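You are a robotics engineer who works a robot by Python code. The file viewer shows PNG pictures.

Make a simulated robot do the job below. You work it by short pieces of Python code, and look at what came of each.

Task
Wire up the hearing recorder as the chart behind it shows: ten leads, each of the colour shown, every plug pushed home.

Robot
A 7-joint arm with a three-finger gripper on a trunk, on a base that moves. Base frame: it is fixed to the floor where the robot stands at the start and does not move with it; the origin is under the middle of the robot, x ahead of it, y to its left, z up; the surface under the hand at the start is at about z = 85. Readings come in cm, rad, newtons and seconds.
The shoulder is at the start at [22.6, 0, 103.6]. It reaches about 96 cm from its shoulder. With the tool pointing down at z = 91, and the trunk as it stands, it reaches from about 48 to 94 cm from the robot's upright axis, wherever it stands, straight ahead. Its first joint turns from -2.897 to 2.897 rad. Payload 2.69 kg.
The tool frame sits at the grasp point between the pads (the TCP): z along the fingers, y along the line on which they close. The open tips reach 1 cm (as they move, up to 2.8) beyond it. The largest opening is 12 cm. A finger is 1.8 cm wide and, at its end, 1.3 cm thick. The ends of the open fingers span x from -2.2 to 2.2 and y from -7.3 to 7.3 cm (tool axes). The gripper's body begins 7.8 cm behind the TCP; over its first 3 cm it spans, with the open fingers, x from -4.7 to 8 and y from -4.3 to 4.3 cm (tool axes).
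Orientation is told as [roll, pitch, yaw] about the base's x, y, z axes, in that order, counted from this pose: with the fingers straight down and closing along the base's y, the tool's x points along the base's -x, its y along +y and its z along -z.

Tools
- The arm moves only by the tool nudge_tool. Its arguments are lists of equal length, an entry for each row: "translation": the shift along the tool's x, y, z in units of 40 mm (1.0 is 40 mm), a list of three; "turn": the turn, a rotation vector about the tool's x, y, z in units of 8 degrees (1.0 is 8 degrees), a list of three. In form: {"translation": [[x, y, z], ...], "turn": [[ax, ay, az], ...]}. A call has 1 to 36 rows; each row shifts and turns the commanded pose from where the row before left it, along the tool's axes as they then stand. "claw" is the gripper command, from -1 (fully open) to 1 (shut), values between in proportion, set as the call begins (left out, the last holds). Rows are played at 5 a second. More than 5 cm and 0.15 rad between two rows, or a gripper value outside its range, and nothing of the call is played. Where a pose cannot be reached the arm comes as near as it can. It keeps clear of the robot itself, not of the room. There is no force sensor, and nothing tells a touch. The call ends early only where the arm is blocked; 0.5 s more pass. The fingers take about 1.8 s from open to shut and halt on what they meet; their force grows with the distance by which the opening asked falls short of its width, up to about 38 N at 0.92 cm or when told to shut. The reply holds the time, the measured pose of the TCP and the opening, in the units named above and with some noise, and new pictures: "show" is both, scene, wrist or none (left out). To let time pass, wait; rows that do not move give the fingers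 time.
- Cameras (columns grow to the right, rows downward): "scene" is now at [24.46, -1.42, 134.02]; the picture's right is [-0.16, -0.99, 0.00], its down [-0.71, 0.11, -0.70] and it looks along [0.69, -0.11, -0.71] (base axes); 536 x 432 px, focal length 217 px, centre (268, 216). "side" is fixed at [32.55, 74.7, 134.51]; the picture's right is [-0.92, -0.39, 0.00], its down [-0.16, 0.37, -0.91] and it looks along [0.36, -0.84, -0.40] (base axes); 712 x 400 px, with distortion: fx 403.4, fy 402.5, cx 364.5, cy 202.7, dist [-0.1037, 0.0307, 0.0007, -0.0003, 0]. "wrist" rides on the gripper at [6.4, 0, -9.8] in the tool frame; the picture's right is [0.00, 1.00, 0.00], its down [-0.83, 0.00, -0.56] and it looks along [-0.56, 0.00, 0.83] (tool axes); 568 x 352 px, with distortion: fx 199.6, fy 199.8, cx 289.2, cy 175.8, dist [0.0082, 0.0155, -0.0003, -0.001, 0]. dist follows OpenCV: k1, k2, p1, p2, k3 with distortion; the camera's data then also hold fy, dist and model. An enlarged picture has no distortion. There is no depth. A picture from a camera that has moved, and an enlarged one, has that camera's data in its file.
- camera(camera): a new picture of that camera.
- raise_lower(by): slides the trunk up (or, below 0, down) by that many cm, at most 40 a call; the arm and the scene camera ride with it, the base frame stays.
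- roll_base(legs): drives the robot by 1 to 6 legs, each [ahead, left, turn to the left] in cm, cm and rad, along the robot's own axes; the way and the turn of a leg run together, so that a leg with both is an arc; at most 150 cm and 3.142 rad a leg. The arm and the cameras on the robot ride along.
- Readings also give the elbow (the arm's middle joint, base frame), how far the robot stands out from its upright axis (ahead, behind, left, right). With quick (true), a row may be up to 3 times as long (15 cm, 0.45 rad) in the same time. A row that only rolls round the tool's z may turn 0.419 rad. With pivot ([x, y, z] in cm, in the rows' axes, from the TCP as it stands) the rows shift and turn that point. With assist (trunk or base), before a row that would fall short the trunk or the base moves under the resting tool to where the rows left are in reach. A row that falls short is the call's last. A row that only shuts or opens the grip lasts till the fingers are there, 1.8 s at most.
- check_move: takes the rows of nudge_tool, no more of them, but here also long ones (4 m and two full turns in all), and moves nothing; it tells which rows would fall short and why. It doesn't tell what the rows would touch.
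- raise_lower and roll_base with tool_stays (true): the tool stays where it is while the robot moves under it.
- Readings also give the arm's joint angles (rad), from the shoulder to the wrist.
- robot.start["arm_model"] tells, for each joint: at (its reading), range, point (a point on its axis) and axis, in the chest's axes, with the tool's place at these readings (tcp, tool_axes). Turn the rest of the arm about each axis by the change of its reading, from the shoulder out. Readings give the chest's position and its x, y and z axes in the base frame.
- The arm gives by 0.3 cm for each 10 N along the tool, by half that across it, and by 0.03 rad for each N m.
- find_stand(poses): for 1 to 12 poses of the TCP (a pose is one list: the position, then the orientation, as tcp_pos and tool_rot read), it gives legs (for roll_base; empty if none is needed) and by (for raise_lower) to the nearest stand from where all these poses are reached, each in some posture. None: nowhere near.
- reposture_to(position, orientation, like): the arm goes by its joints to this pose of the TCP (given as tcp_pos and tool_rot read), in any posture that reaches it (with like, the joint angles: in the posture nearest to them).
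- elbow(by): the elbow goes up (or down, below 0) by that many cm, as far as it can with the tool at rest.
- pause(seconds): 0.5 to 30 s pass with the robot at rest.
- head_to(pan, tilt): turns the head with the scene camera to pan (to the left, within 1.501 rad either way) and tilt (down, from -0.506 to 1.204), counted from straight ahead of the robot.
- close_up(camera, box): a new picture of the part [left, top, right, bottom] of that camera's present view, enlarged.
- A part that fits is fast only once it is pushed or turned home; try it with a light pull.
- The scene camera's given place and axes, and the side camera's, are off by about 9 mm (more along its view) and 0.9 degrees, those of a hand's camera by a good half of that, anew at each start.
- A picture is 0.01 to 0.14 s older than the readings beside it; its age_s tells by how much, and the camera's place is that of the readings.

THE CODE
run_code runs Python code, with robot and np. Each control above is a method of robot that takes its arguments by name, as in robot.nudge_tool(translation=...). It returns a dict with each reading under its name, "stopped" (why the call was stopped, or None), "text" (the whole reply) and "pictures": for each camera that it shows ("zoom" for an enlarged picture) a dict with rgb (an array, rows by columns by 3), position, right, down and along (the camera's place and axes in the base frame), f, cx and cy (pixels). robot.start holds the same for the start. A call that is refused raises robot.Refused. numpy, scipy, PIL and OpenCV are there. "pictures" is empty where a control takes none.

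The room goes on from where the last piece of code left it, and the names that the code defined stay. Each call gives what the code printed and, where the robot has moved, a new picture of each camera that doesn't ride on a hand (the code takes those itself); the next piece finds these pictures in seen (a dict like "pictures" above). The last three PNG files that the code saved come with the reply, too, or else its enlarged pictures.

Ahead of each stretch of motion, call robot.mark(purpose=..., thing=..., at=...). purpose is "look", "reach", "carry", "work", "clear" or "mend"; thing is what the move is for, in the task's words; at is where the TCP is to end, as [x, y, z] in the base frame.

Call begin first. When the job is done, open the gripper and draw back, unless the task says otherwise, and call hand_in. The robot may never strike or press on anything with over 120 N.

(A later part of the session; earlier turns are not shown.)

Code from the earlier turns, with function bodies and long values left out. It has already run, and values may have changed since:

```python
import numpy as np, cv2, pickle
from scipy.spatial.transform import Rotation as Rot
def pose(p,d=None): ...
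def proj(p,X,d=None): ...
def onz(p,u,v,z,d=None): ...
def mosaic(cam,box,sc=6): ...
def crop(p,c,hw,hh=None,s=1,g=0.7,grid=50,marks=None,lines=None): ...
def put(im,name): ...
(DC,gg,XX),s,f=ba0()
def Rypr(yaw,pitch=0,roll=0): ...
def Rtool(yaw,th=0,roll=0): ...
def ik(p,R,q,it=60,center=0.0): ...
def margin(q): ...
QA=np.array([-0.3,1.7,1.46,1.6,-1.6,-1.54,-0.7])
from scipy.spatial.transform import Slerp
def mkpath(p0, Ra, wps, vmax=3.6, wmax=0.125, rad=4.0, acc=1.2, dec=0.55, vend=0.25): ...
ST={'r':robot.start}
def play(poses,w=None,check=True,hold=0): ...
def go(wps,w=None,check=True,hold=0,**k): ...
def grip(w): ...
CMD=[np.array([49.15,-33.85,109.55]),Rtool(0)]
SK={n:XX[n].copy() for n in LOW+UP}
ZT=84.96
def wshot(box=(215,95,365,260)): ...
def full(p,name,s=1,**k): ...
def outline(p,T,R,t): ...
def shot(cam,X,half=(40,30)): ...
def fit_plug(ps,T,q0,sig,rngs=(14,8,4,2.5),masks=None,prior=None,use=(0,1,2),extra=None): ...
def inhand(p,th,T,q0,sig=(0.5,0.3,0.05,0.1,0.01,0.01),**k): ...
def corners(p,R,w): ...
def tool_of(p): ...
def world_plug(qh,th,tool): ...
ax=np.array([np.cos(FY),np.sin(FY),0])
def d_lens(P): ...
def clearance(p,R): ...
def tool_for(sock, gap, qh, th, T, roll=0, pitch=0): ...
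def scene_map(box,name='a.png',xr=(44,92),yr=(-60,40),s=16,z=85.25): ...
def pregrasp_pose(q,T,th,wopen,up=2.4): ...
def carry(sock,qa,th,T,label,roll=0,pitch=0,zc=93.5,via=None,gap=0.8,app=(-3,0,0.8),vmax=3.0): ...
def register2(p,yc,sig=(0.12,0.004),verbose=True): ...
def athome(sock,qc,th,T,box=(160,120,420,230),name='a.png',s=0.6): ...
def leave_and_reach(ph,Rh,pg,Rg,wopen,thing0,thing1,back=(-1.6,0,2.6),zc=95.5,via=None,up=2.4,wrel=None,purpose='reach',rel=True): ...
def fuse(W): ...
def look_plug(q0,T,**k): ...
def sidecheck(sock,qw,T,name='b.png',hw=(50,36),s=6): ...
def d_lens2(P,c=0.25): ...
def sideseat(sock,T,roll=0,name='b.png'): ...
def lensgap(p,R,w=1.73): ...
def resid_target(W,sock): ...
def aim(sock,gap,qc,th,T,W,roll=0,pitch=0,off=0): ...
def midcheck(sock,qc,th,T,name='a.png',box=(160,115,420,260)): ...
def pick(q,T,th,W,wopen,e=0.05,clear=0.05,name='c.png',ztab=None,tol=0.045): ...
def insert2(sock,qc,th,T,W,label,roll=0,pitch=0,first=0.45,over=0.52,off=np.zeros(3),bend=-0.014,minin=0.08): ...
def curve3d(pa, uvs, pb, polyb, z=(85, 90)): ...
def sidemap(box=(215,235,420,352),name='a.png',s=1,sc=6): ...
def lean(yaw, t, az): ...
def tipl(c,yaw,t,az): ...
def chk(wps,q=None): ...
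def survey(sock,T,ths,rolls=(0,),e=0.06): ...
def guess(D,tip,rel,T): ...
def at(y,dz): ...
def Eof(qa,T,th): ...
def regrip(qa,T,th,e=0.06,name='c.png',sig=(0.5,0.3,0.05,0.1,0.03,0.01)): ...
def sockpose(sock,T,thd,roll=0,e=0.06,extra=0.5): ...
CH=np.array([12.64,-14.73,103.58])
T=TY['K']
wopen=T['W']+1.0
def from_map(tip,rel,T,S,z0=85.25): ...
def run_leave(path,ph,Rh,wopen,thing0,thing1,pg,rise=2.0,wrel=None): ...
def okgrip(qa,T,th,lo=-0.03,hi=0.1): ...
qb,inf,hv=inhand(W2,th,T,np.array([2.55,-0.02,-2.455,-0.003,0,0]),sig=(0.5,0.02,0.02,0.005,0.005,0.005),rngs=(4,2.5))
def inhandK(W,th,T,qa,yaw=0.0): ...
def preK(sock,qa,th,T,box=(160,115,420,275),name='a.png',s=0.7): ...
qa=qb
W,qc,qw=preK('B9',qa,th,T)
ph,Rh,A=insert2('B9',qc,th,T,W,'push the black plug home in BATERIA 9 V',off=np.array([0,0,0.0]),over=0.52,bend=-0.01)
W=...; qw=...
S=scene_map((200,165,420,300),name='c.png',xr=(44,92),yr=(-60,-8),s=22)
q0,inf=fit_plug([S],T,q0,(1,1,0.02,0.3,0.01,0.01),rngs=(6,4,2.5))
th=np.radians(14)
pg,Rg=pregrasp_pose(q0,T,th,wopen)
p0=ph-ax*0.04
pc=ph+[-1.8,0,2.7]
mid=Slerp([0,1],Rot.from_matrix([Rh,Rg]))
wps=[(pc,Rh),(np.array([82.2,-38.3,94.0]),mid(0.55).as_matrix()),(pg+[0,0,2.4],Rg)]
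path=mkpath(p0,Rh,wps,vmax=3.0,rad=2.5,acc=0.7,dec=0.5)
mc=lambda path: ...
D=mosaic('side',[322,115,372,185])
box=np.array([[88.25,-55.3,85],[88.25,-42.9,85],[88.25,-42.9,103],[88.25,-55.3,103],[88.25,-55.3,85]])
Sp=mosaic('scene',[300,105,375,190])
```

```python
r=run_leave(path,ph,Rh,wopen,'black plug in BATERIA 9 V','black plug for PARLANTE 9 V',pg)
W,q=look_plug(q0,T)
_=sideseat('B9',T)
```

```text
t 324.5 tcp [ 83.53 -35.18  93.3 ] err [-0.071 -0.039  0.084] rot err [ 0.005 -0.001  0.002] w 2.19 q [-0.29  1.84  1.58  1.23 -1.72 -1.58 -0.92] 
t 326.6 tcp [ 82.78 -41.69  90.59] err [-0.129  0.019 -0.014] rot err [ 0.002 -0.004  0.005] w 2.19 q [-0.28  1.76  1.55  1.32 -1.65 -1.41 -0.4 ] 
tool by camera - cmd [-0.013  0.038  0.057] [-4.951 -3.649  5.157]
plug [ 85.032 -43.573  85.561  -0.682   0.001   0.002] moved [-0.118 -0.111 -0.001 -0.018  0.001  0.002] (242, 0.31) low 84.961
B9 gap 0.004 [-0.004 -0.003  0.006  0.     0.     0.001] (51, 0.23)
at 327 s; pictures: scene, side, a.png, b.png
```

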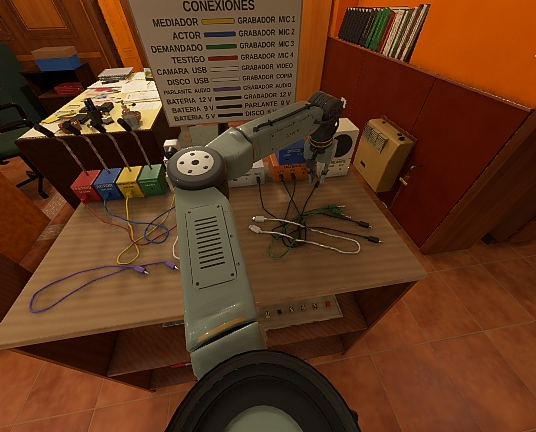

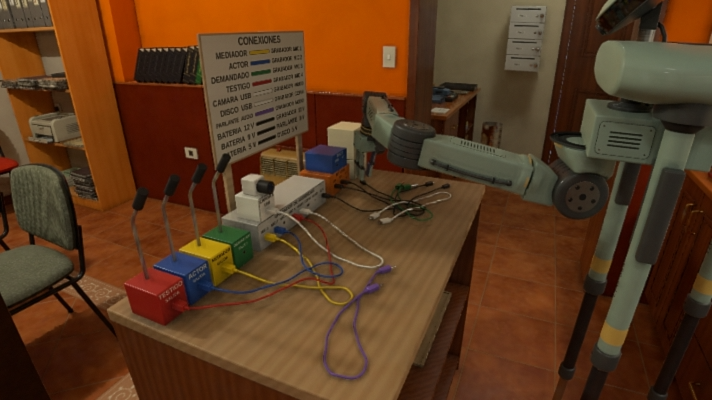

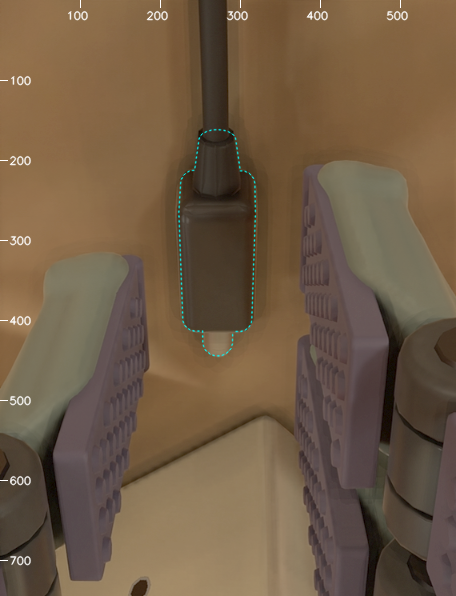

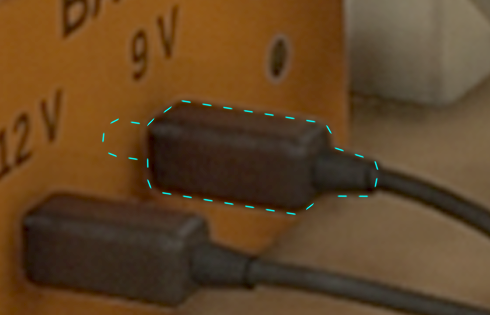

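```python
qa=pick(q,T,th,W,wopen,e=0.04,tol=0.05,clear=-0.02)
W2=wshot((255,115,325,200))
qb,inf,hv=inhandK(W2,th,T,qa); print(qb,inf,Eof(qb,T,th))
full(W2,'a.png',s=1.6,g=0.45,grid=0,lines=outline(hv,T,Rypr(*qb[3:]),qb[:3]))
D=shot('side',q[:3]+[-1,1,1],half=(22,14)); full(D,'b.png',s=1.2,grid=0,g=0.6)
```

```text
depth 0.02
t 327.9 tcp [ 82.92 -41.69  88.31] err [0.036 0.12  0.169] rot err [-0.001  0.001 -0.001] w 2.19 q [-0.28  1.72  1.56  1.32 -1.63 -1.39 -0.37] 
tool by camera - cmd [0.027 0.177 0.126] [-2.018  0.641  2.008]
open: vs plan [-0.043 -0.028  0.007  0.029  0.    -0.   ] (243, 0.36) e -0.003
t 328.8 tcp [ 82.86 -41.73  88.23] err [-0.024  0.08   0.089] rot err [ 0.001 -0.001 -0.001] w 1.28 q [-0.28  1.72  1.56  1.33 -1.63 -1.39 -0.38] 
tool by camera - cmd [0.077 0.169 0.09 ] [-1.46   2.605  3.135]
in hand [ 2.881  0.035 -2.579  0.027  0.001 -0.002] vs plan [ 0.057  0.035  0.011  0.027  0.001 -0.002] (242, 0.68) e 0.097
tool by camera - cmd [0.077 0.169 0.09 ] [-1.46   2.605  3.135]
[ 2.88  -0.007 -2.576 -0.     0.001 -0.   ] (252, 0.51) 0.09547964919846619
at 329 s; pictures: scene, side, c.png, a.png, b.png
```

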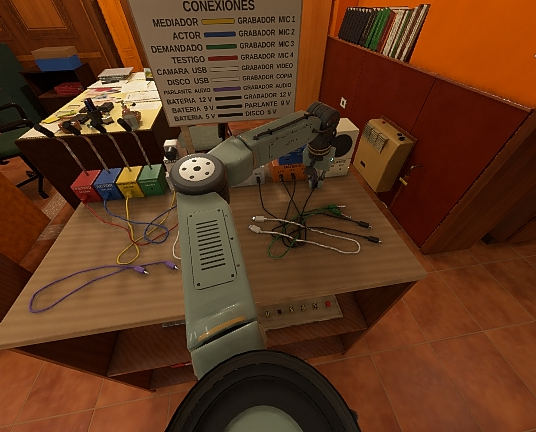

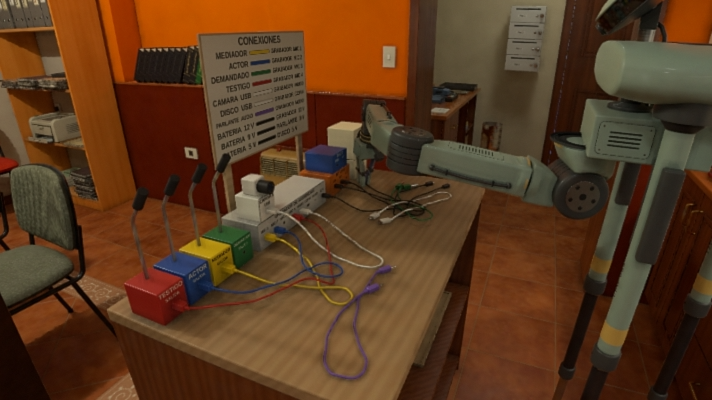

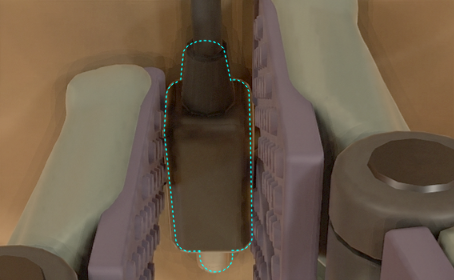

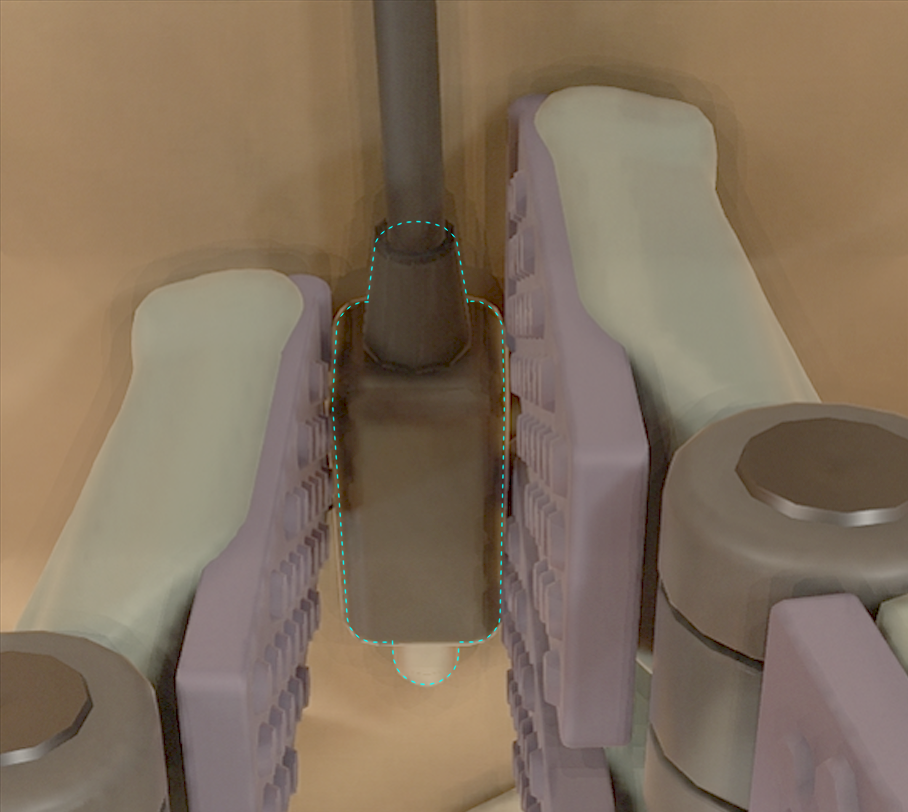

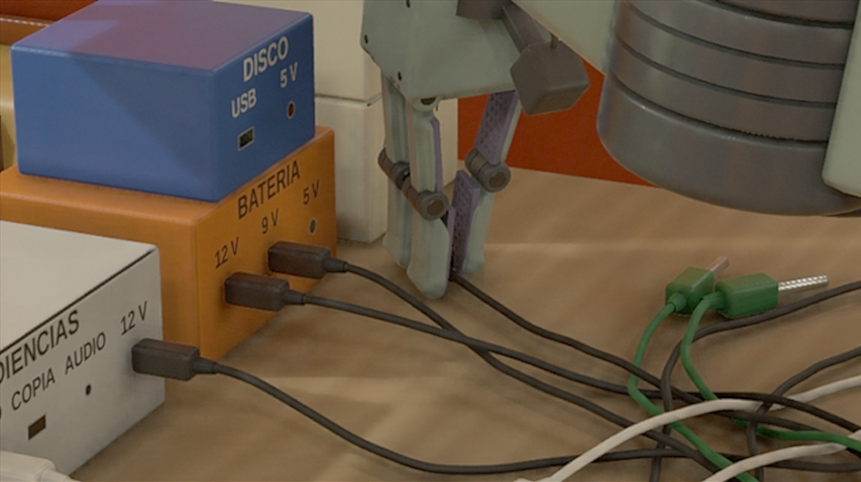

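```python
qa=qb; PT=-0.022
r=carry('P9',qa,th,T,'black plug to PARLANTE 9 V',pitch=PT,vmax=2.0,app=(-1.7,0.5,0.2))
W,qc,qw=preK('P9',qa,th,T)
_=sidecheck('P9',qw,T)
print(clearance(*tool_for('P9',-T['pl'],qc,th,T,pitch=PT)))
```

```text
t 331.8 tcp [ 83.58 -52.34  90.6 ] err [-0.015  0.031 -0.005] rot err [ 0.005  0.    -0.004] w 1.28 q [ 0.12  1.8   1.68  0.96 -1.58 -1.48 -1.07] 
tool by camera - cmd [-0.092  0.078 -0.035] [ 4.24  -0.249 -1.333]
no sockets ['P9']
reg [] [] labels 7 med 0.38 y -53.1 -52.5 [0.059 0.063 0.041] [-1.279  0.81  -0.574]
in hand [ 2.867 -0.015 -2.569  0.001  0.001 -0.   ] shift [-0.013 -0.007  0.007  0.001  0.001 -0.   ] (251, 0.63) e 0.082 width 1.28
tool-cmd [-0.01   0.147 -0.003] [ 4.335 -1.53  -0.349]
tip-socket [-0.82   0.148  0.009] ypr [ 0.004 -0.023  0.004]
{'body': {}, 'box': {'spk': 0.74}, 'ring': {}}
at 332 s; pictures: scene, side, a.png, c.png, b.png
```

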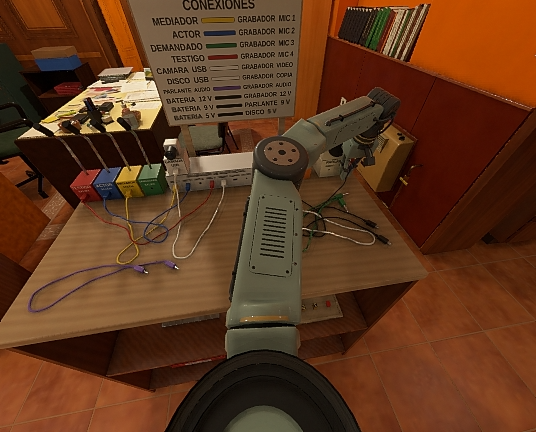

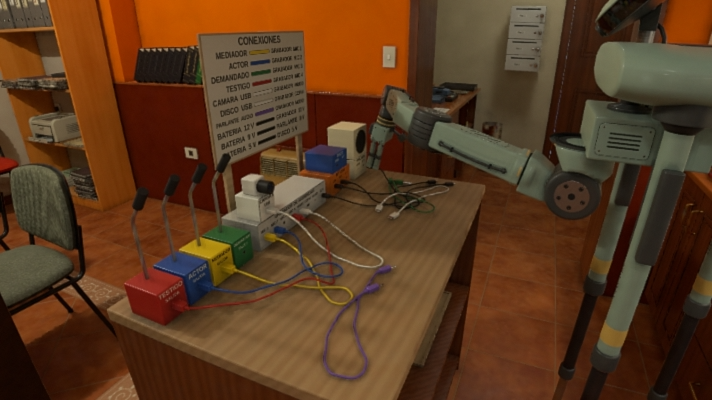

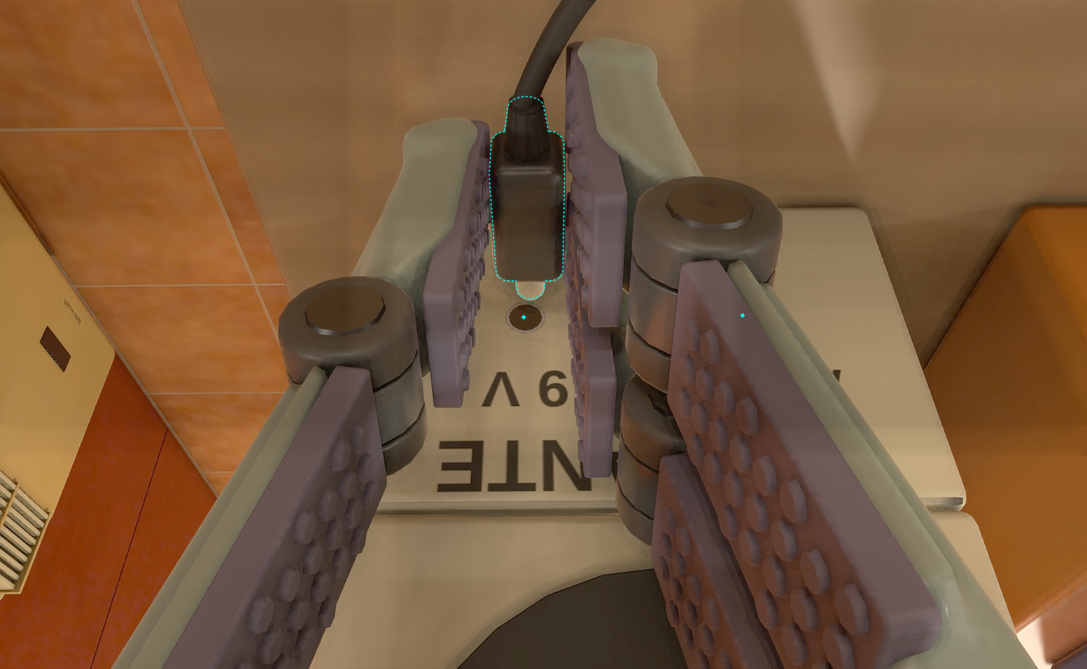

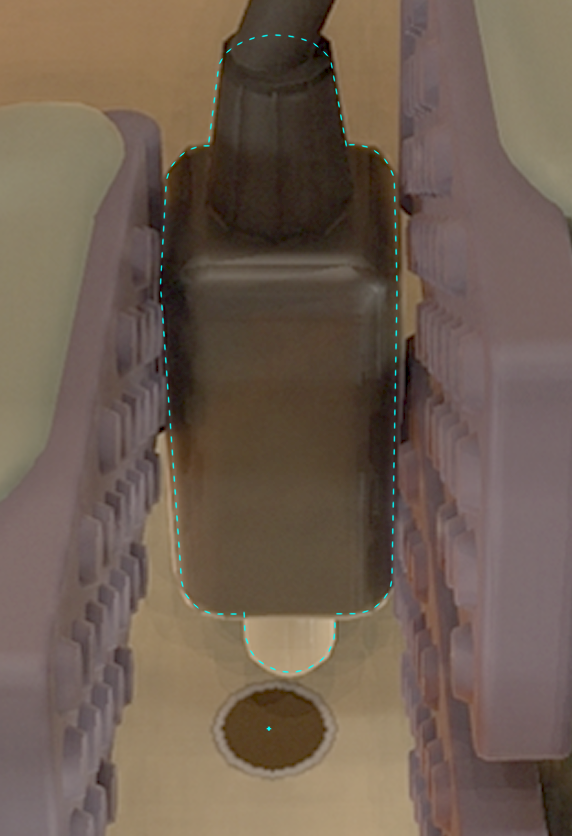

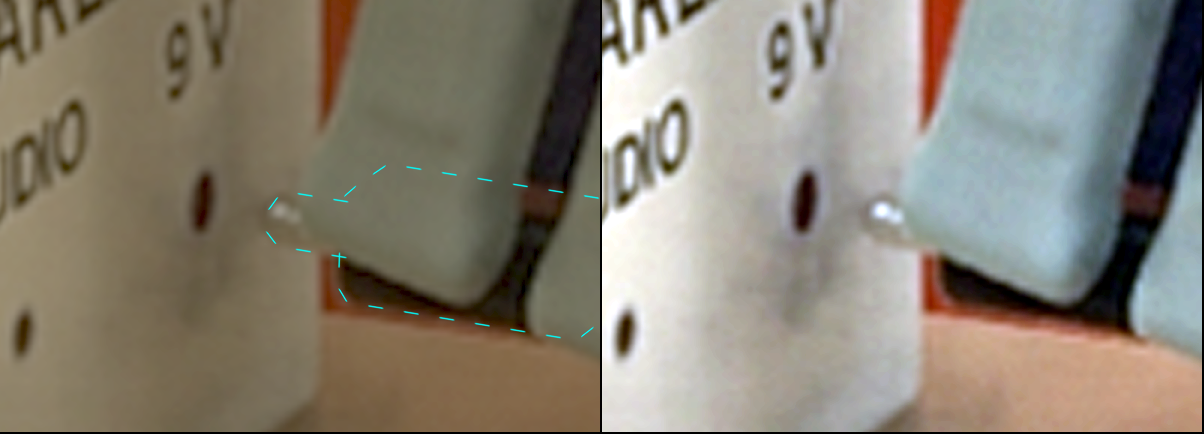

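```python
ph,Rh,A=insert2('P9',qc,th,T,W,'push the black plug home in PARLANTE 9 V',pitch=PT,off=np.array([0,0.035,0.0]),over=0.52,bend=-0.004)
if ph is not None: W,qd,qw=athome('P9',qc,th,T)
D=shot('side',SK['P9']+[-3,0,6],half=(25,35)); full(D,'c.png',s=1.2,grid=0,g=0.7)
```

```text
t 333.1 tcp [ 84.64 -52.34  90.71] err [-0.222  0.129  0.118] rot err [0.003 0.007 0.006] w 1.28 q [ 0.15  1.78  1.68  0.87 -1.58 -1.49 -1.03] 
tool by camera - cmd [-0.109 -0.019  0.081] [1.72  9.606 9.516]
no sockets []
reg [] [] labels 7 med 0.23 y -52.5 -46.5 [ 0.102 -0.053 -0.029] [0.233 2.392 1.772]
shift in hand [-0.003 -0.001  0.002 -0.002  0.001  0.004] (218, 0.37)
tool-cmd [-0.169  0.11   0.057] [ 4.628  9.851 10.151]
tip-socket [0.259 0.036 0.017] [ 0.011 -0.012  0.005]
t 334.0 tcp [ 85.19 -52.32  90.68] err [-0.651  0.146  0.096] rot err [0.008 0.015 0.001] w 1.28 q [ 0.18  1.77  1.68  0.81 -1.58 -1.5  -0.99] 
tool by camera - cmd [-0.533  0.047  0.27 ] [ 6.19  14.866  5.454]
no sockets []
reg [] [] labels 8 med 0.17 y -52.5 -46.5 [ 0.061 -0.136  0.096] [0.902 0.656 0.83 ]
shift in hand [ 0.    -0.004  0.002 -0.004  0.001  0.004] (218, 0.35)
tool-cmd [-0.559  0.116  0.097] [ 7.245 15.77   5.4  ]
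face-socket [-0.072  0.025  0.027] [ 0.005 -0.008  0.007] {'box': {'spk': 0.64}}
P9 gap 0.055 [-0.056  0.027  0.003  0.001 -0.     0.095] (221, 0.78)
at 334 s; pictures: scene, side, b.png, a.png, c.png
```

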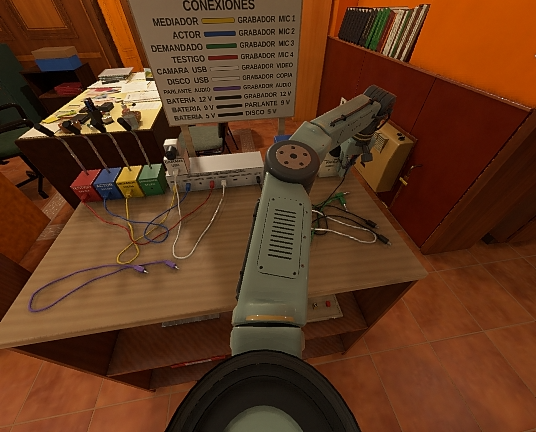

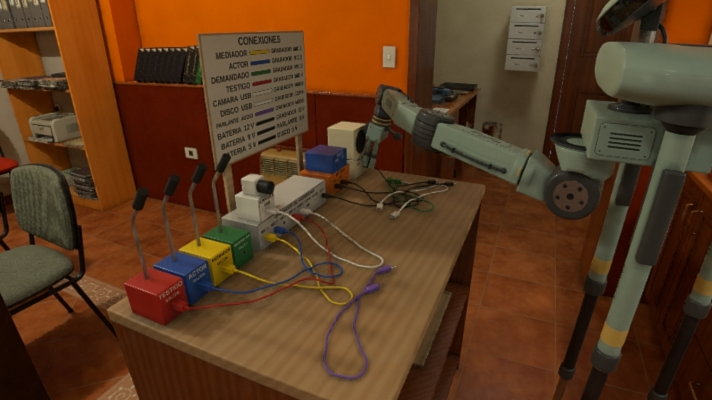

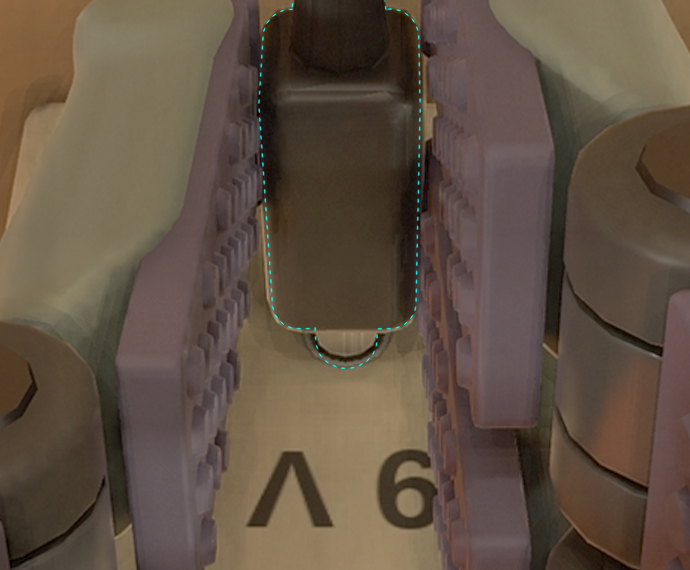

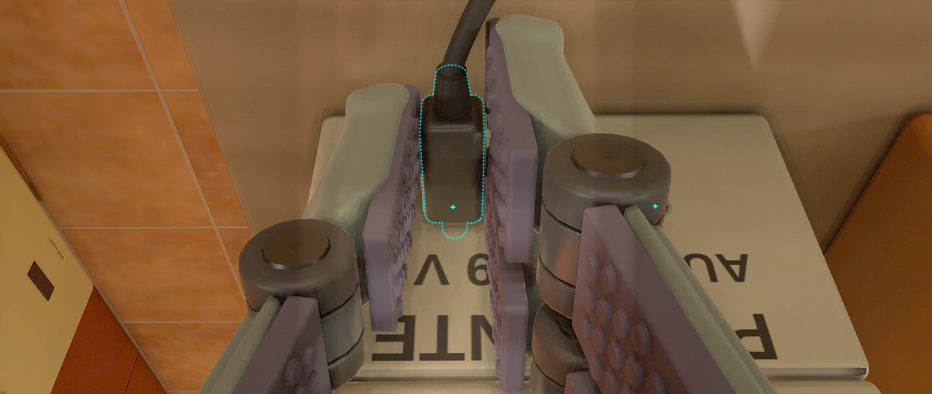

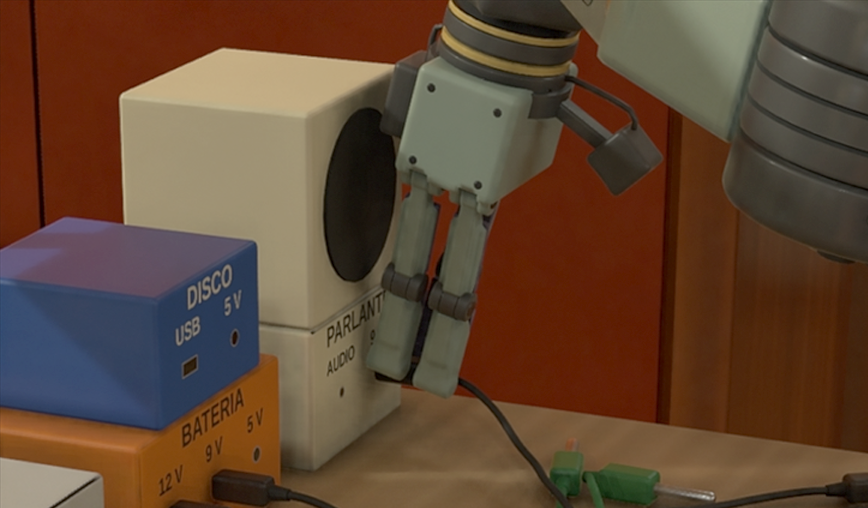

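```python
Wb=W
play([(CMD[0]+ax*0.065,CMD[1]),(CMD[0]+ax*0.13,CMD[1])])
W,qd,qw=athome('P9',qd,th,T,s=0.6)
def imshift(Wa,Wb,box):
    x0,y0,x1,y1=box; a=cv2.cvtColor(Wa['rgb'],cv2.COLOR_RGB2GRAY)[y0:y1,x0:x1].astype(np.float32); b=cv2.cvtColor(Wb['rgb'],cv2.COLOR_RGB2GRAY)[y0-12:y1+12,x0-12:x1+12].astype(np.float32)
    m=cv2.matchTemplate(b,a,cv2.TM_CCOEFF_NORMED); j,i=np.unravel_index(m.argmax(),m.shape); return i-12,j-12,m.max()
print(imshift(Wb,W,(700,410,810,490)))
Wm=mosaic('wrist',[120,0,460,110],sc=4); Wm['d']=W['d']; full(Wm,'b.png',s=1,grid=0)
D=sidemap(box=(335,150,470,235),name='c.png',s=1.3)
```

```text
t 334.5 tcp [ 85.21 -52.32  90.7 ] err [-0.761  0.146  0.116] rot err [0.008 0.022 0.002] w 1.28 q [ 0.18  1.77  1.67  0.8  -1.58 -1.5  -0.98] 
tool by camera - cmd [-0.737  0.024  0.203] [ 5.697 19.217  3.279]
no sockets []
reg [] [] labels 8 med 0.19 y -52.5 -46.5 [ 0.075 -0.025  0.1  ] [0.115 1.415 0.965]
shift in hand [-0.     0.045  0.     0.023  0.    -0.001] (212, 0.6)
tool-cmd [-0.681  0.116  0.116] [ 7.356 19.333  3.705]
face-socket [-0.074  0.066  0.036] [ 0.026 -0.004  0.006] {'box': {'spk': 0.6}}
P9 gap 0.048 [-0.048  0.023  0.    -0.001  0.     0.061] (216, 0.39)
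(np.int64(0), np.int64(-1), np.float32(0.9965232))
at 335 s; pictures: scene, side, a.png, b.png, c.png
```

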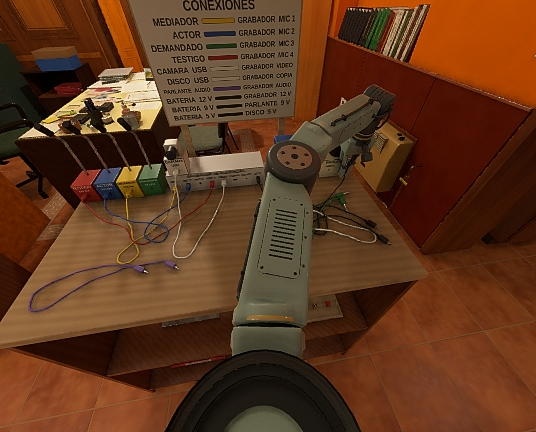

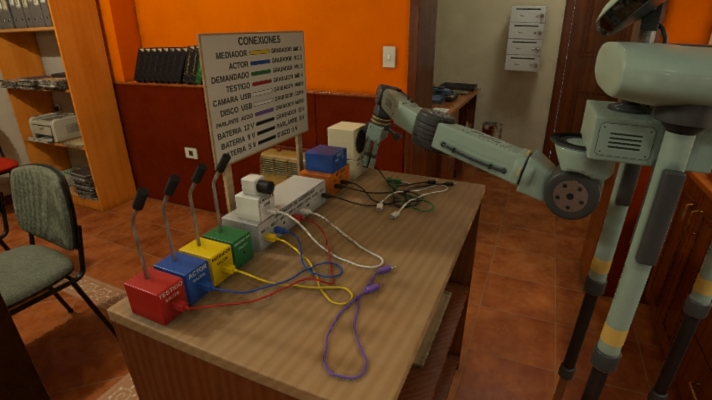

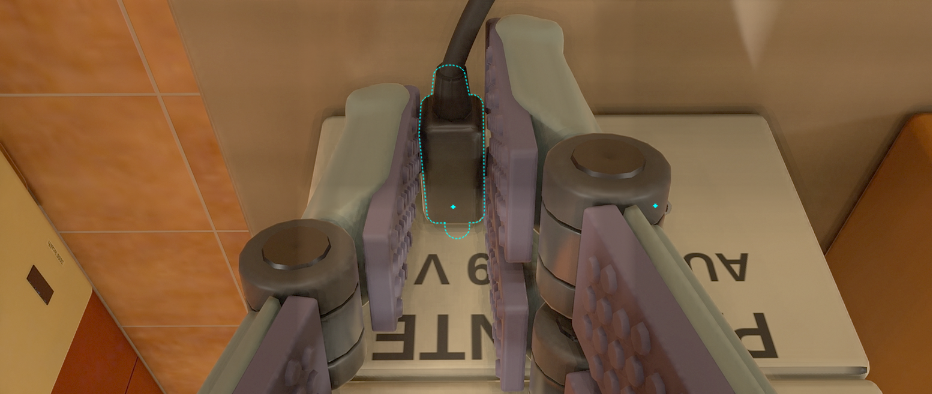

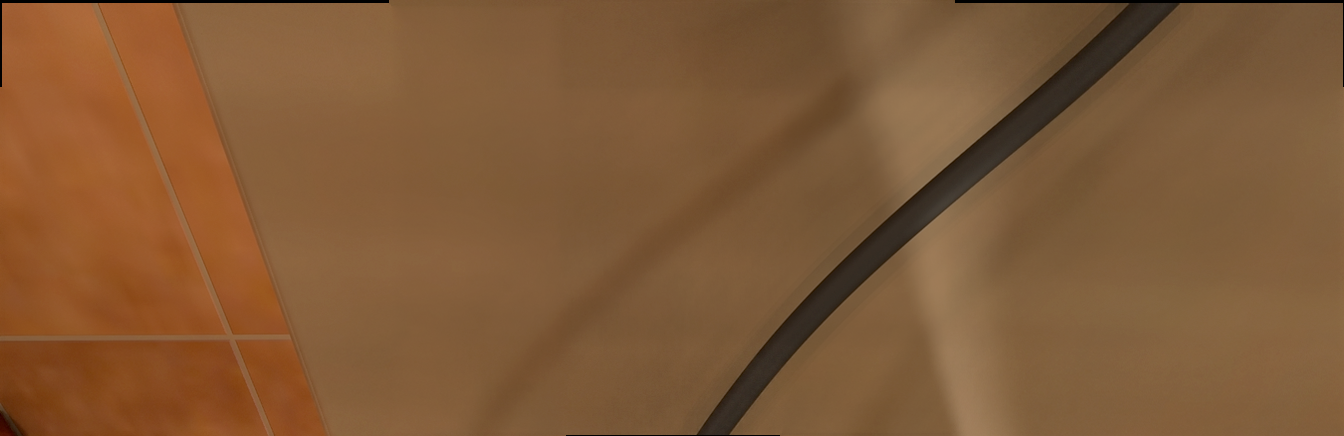

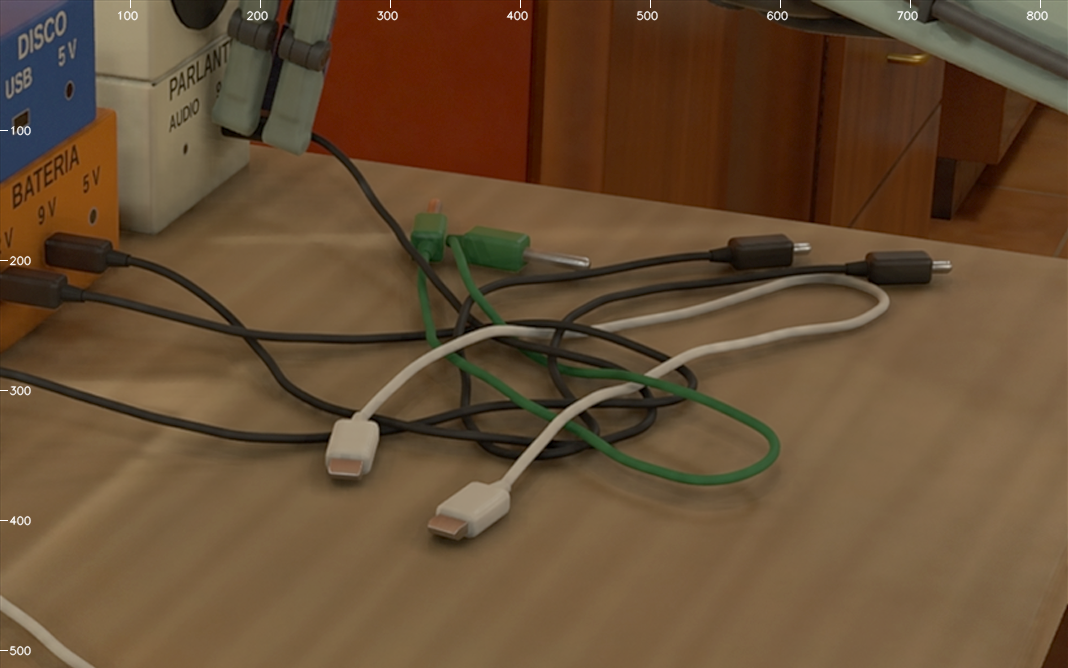

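```python
for uv in ((420,312),(470,345),(510,366),(545,371),(580,360),(597,342),(585,322),(555,308),(510,293),(430,287)):
    print(uv,onz(D,*uv,85.25,D['d'])[:2],onz(D,*uv,85.8,D['d'])[:2])
for uv in ((266,365),(282,318),(335,408),(392,372),(345,160),(330,195),(452,202),(348,185),(622,190),(545,197),(732,205),(650,207)):
    print('plug pts',uv,onz(D,*uv,85.6,D['d'])[:2])
```

```text
(420, 312) [ 66.165 -33.316] [ 65.789 -32.107]
(470, 345) [ 62.637 -30.452] [ 62.301 -29.276]
(510, 366) [ 60.14  -28.877] [ 59.831 -27.719]
(545, 371) [ 58.439 -29.006] [ 58.149 -27.846]
(580, 360) [ 57.228 -30.919] [ 56.953 -29.738]
(597, 342) [ 57.013 -33.33 ] [ 56.74  -32.122]
(585, 322) [ 58.185 -35.476] [ 57.899 -34.244]
(555, 308) [ 60.039 -36.581] [ 59.732 -35.337]
(510, 293) [ 62.687 -37.529] [ 62.35  -36.274]
(430, 287) [ 66.713 -36.613] [ 66.331 -35.368]
plug pts (266, 365) [ 70.675 -23.521]
plug pts (282, 318) [ 72.005 -29.038]
plug pts (335, 408) [ 66.023 -20.425]
plug pts (392, 372) [ 64.894 -25.21 ]
plug pts (345, 160) [ 76.994 -51.999]
plug pts (330, 195) [ 75.798 -46.225]
plug pts (452, 202) [ 69.151 -47.968]
plug pts (348, 185) [ 75.414 -48.148]
plug pts (622, 190) [ 60.881 -53.714]
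plug pts (545, 197) [ 64.586 -50.851]
plug pts (732, 205) [ 54.657 -53.883]
plug pts (650, 207) [ 58.789 -51.712]
at 335 s; pictures: none, as the robot has not moved
```

```python
pg=np.array([57.2,-30.2,ZT+2.695-0.09]); Rg=Rtool(1.0,0); chk([(pg,Rg)])
r=leave_and_reach(ph,Rh,pg,Rg,wopen,'black plug in PARLANTE 9 V','green lead, by its bend',back=(-2.2,0,2.6),zc=96,up=3.2)
_=sideseat('P9',T,name='c.png')
W=wshot((190,60,390,240)); fuse(W); full(W,'a.png',s=0.9,grid=100,g=0.7)
S=scene_map((200,165,420,300),name='b.png',xr=(44,92),yr=(-60,-8),s=22)
```

```text
[ 57.2 -30.2  87.6] [-0.71  1.8   1.46  2.21 -1.82 -1.52 -2.5 ] 0.0 0.35
t 336.2 tcp [ 82.73 -51.78  93.38] err [0.095 0.214 0.   ] rot err [ 0.002 -0.003 -0.001] w 2.21 q [ 0.09  1.82  1.65  1.01 -1.59 -1.52 -1.1 ] 
t 339.7 tcp [ 57.02 -30.3   90.78] err [-0.18  -0.1    0.015] rot err [0.006 0.001 0.   ] w 2.21 q [-0.72  1.84  1.4   2.19 -1.89 -1.56 -2.49] 
P9 gap 0.034 [-0.034  0.001 -0.004 -0.    -0.    -0.015] (45, 0.21)
tool by camera - cmd [-0.038 -0.1    0.212] [5.163 0.416 4.066]
no sockets []
at 340 s; pictures: scene, side, c.png, a.png, b.png
```

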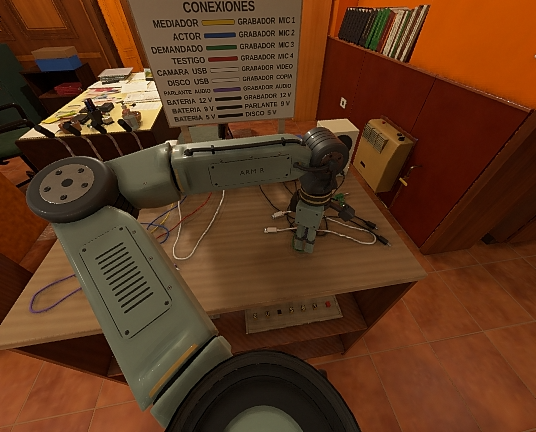

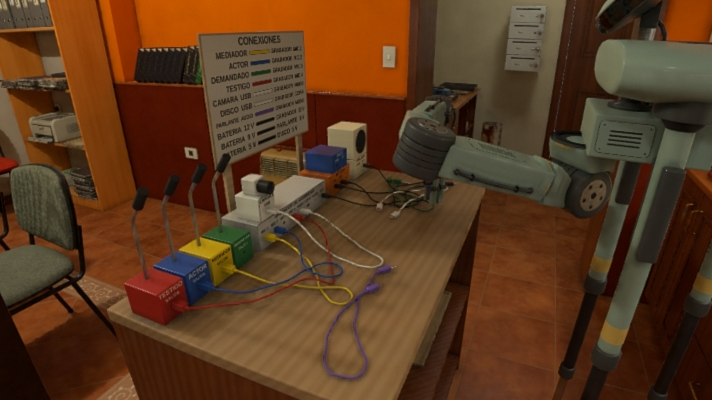

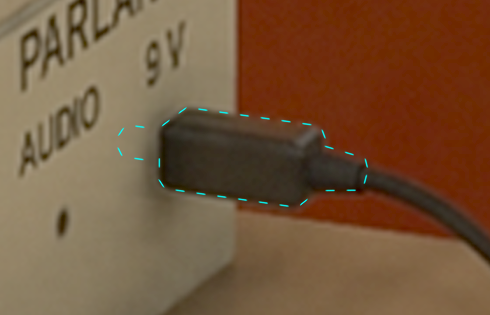

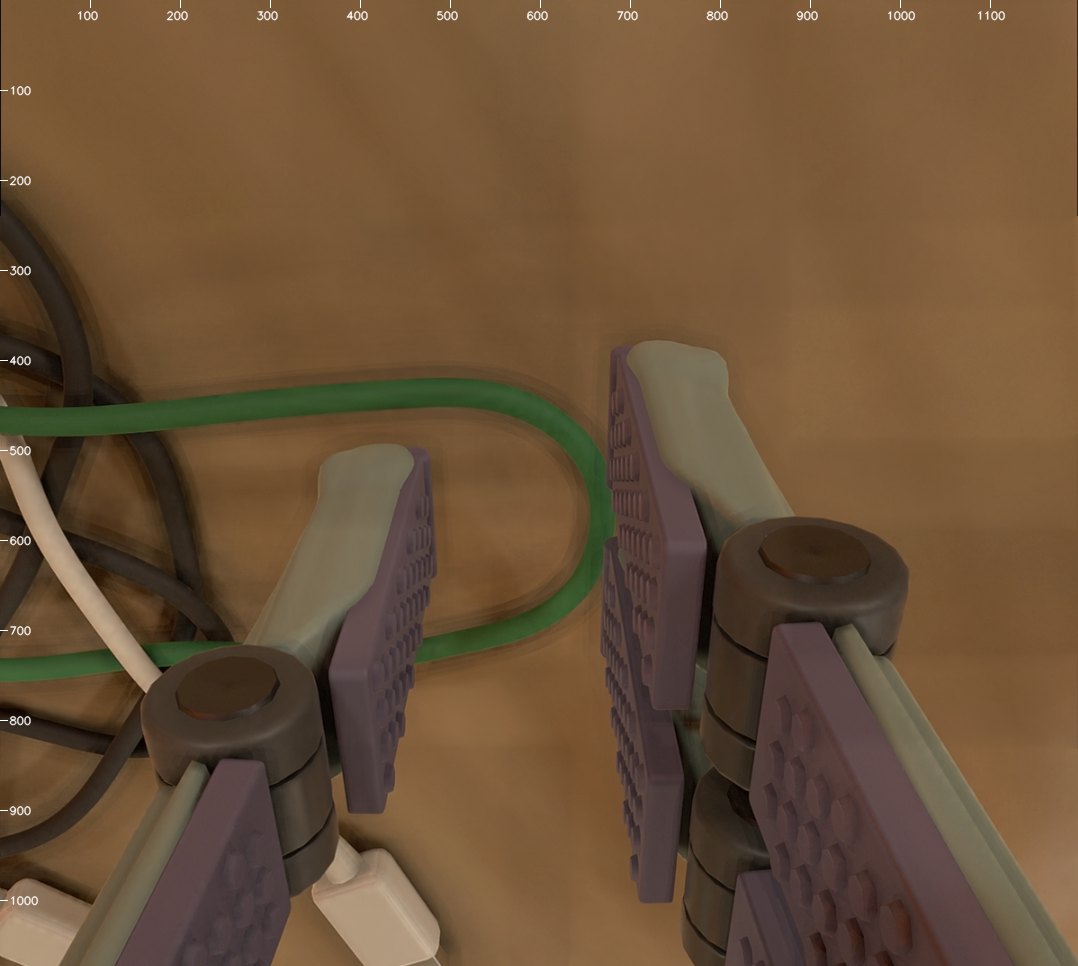

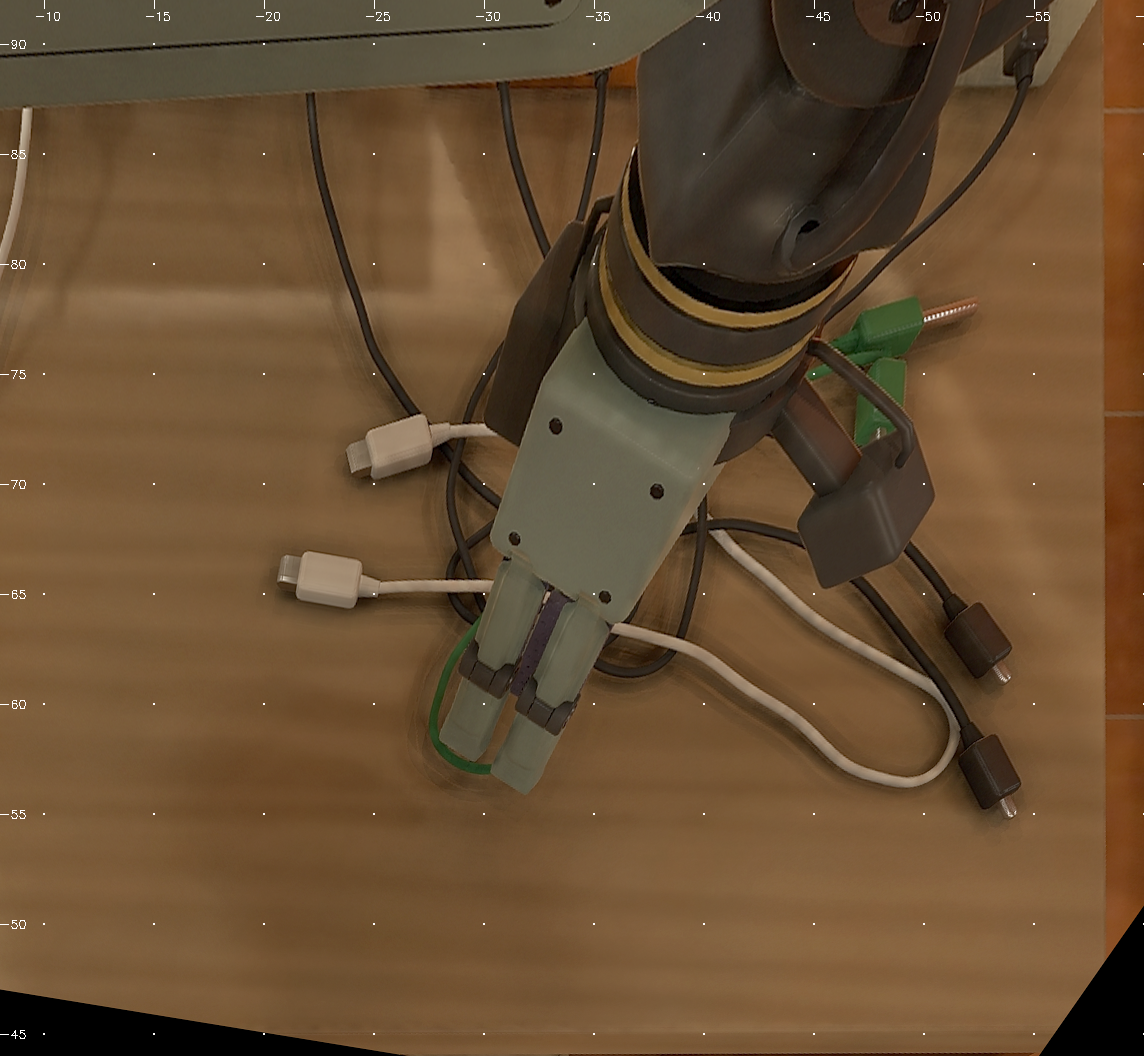

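```python
for z in (85.2,85.6,86.0,86.4):
    w=[onz(W,*uv,z,W['d'])[:2] for uv in ((600,465),(650,510),(668,570),(655,640),(590,695))]
    c=pose(S,S['d'])[1]; s=[(c+(np.array([*xy,85.25])-c)*(c[2]-z)/(c[2]-85.25))[:2] for xy in ((57.0,-30),(57.5,-28.5),(58.4,-27.8),(59.3,-27.7))]
    d=[onz(D,*uv,z,D['d'])[:2] for uv in ((597,342),(580,360),(545,371))]
    print(z,'wrist',np.round(w,2).tolist(),'\n   scene',np.round(s,2).tolist(),'\n   side',np.round(d,2).tolist())
```

```text
85.2 wrist [[56.87, -30.13], [56.65, -29.18], [56.93, -28.23], [57.71, -27.32], [59.07, -27.02]] 
   scene [[57.03, -30.01], [57.53, -28.51], [58.43, -27.81], [59.34, -27.71]] 
   side [[57.04, -33.44], [57.25, -31.03], [58.46, -29.11]]
85.6 wrist [[56.78, -30.27], [56.57, -29.35], [56.84, -28.43], [57.59, -27.54], [58.92, -27.25]] 
   scene [[56.77, -29.9], [57.26, -28.41], [58.16, -27.71], [59.05, -27.61]] 
   side [[56.84, -32.56], [57.05, -30.17], [58.25, -28.27]]
86.0 wrist [[56.69, -30.42], [56.48, -29.52], [56.75, -28.62], [57.48, -27.76], [58.77, -27.48]] 
   scene [[56.5, -29.78], [56.99, -28.3], [57.88, -27.62], [58.76, -27.52]] 
   side [[56.64, -31.68], [56.85, -29.31], [58.04, -27.42]]
86.4 wrist [[56.6, -30.56], [56.4, -29.69], [56.65, -28.82], [57.37, -27.98], [58.62, -27.7]] 
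   scene [[56.23, -29.67], [56.72, -28.2], [57.6, -27.52], [58.48, -27.42]] 
   side [[56.44, -30.8], [56.65, -28.45], [57.83, -26.58]]
at 340 s; pictures: none, as the robot has not moved
```

```python
pg=np.array([56.85,-28.62,88.0]); Rg=Rtool(1.03,0)
play(mkpath(CMD[0],CMD[1],[(pg+[0,0,1.9],Rg),(pg,Rg)],vmax=0.9,rad=0.8,dec=0.3,vend=0.15),w=1.7)
W=wshot((225,100,355,215)); full(W,'a.png',s=1,grid=0,g=0.7)
r=grip(0.0)
W=wshot((225,100,355,215)); full(W,'b.png',s=1,grid=0,g=0.7)
def scan(c,yaw,ts=(0,15,30,45),azs=(-1.6,-1.2,-0.8,-0.4,0)):
    q0=ik(CMD[0]-CH,CMD[1],QA,center=0.3)[0]; out=[]
    for t in ts:
        best=(-9,0)
        for az in azs:
            p,R=tipl(c,yaw,t,az); q,e,_=ik(p-CH,R,q0,center=0.3)
            if e<1e-3 and margin(q).min()>best[0]: best=(round(float(margin(q).min()),2),az)
        out.append((t,)+best)
    print(c,yaw,out)
for c in ([59,-29,98],[61,-30,108],[62,-30,118],[62,-26,128]): scan(c,1.0)
```

```text
t 341.4 tcp [ 56.83 -28.7   88.15] err [-0.02 -0.08  0.15] rot err [ 0.003 -0.001 -0.005] w 1.72 q [-0.77  1.8   1.45  2.24 -1.83 -1.53 -2.51] 
tool by camera - cmd [-0.095  0.067  0.204] [ 6.016 -0.339  0.486]
t 342.3 tcp [ 56.84 -28.7   88.15] err [-0.01 -0.08  0.15] rot err [ 0.003 -0.001 -0.005] w 0.22 q [-0.77  1.8   1.45  2.24 -1.83 -1.53 -2.51] 
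tool by camera - cmd [-0.084  0.056  0.204] [ 5.86  -0.473  0.548]
[59, -29, 98] 1.0 [(0, 0.24, -1.6), (15, 0.37, -1.6), (30, 0.41, -1.6), (45, 0.37, -1.6)]
[61, -30, 108] 1.0 [(0, 0.13, -1.6), (15, 0.26, -1.6), (30, 0.41, -1.6), (45, 0.57, -1.6)]
[62, -30, 118] 1.0 [(0, -9, 0), (15, 0.12, -1.2), (30, 0.27, -1.6), (45, 0.42, -1.2)]
[62, -26, 128] 1.0 [(0, -9, 0), (15, -9, 0), (30, 0.11, -1.2), (45, 0.28, -1.2)]
at 342 s; pictures: scene, side, a.png, b.png
```

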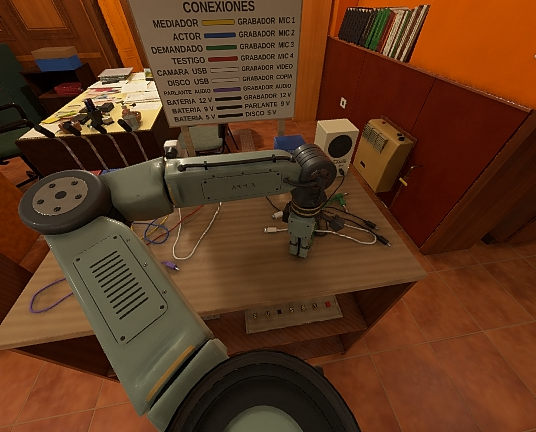

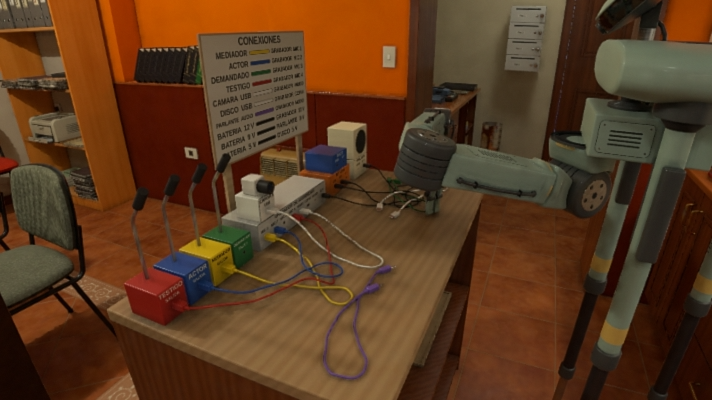

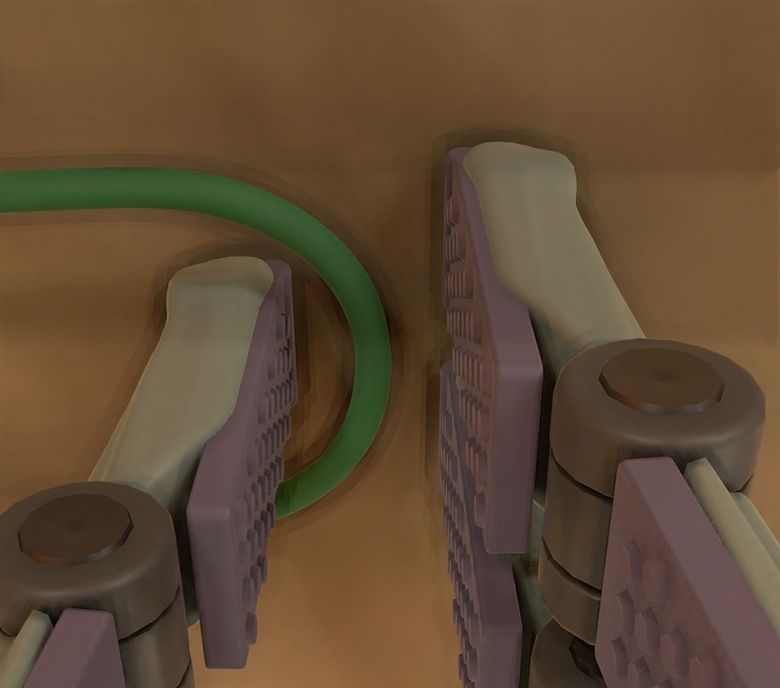

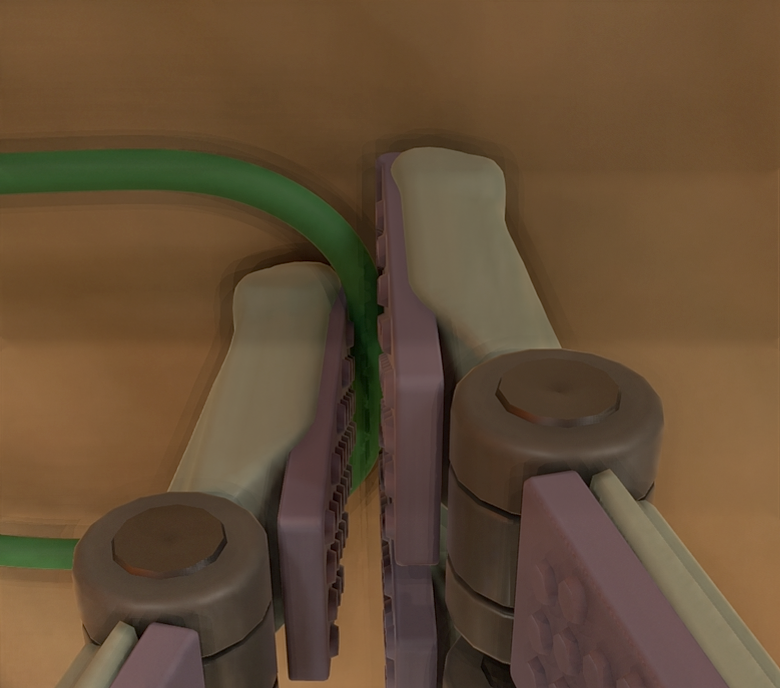

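```python
wps=[tipl([56.6,-28.2,92],1.02,4,-1.3),tipl([57.5,-28,102],1.0,20,-1.3)]
robot.mark(purpose='work',thing='draw the green lead out of the heap',at=wps[-1][0].tolist())
r=go(wps,vmax=1.3,rad=4,acc=0.4,dec=0.4)
D=sidemap(box=(335,125,475,235),name='b.png',s=1.3)
S=mosaic('scene',[240,150,410,275]); S['d']=DC['S'].copy(); full(S,'a.png',s=1.3,grid=0,g=0.7)
```

```text
t 345.8 tcp [ 57.3  -27.24 103.94] err [-0.017  0.101  0.061] rot err [ 0.     0.001 -0.004] w 0.22 q [-0.97  1.77  1.    2.17 -2.07 -1.56 -2.34]
at 346 s; pictures: scene, side, b.png, a.png
```

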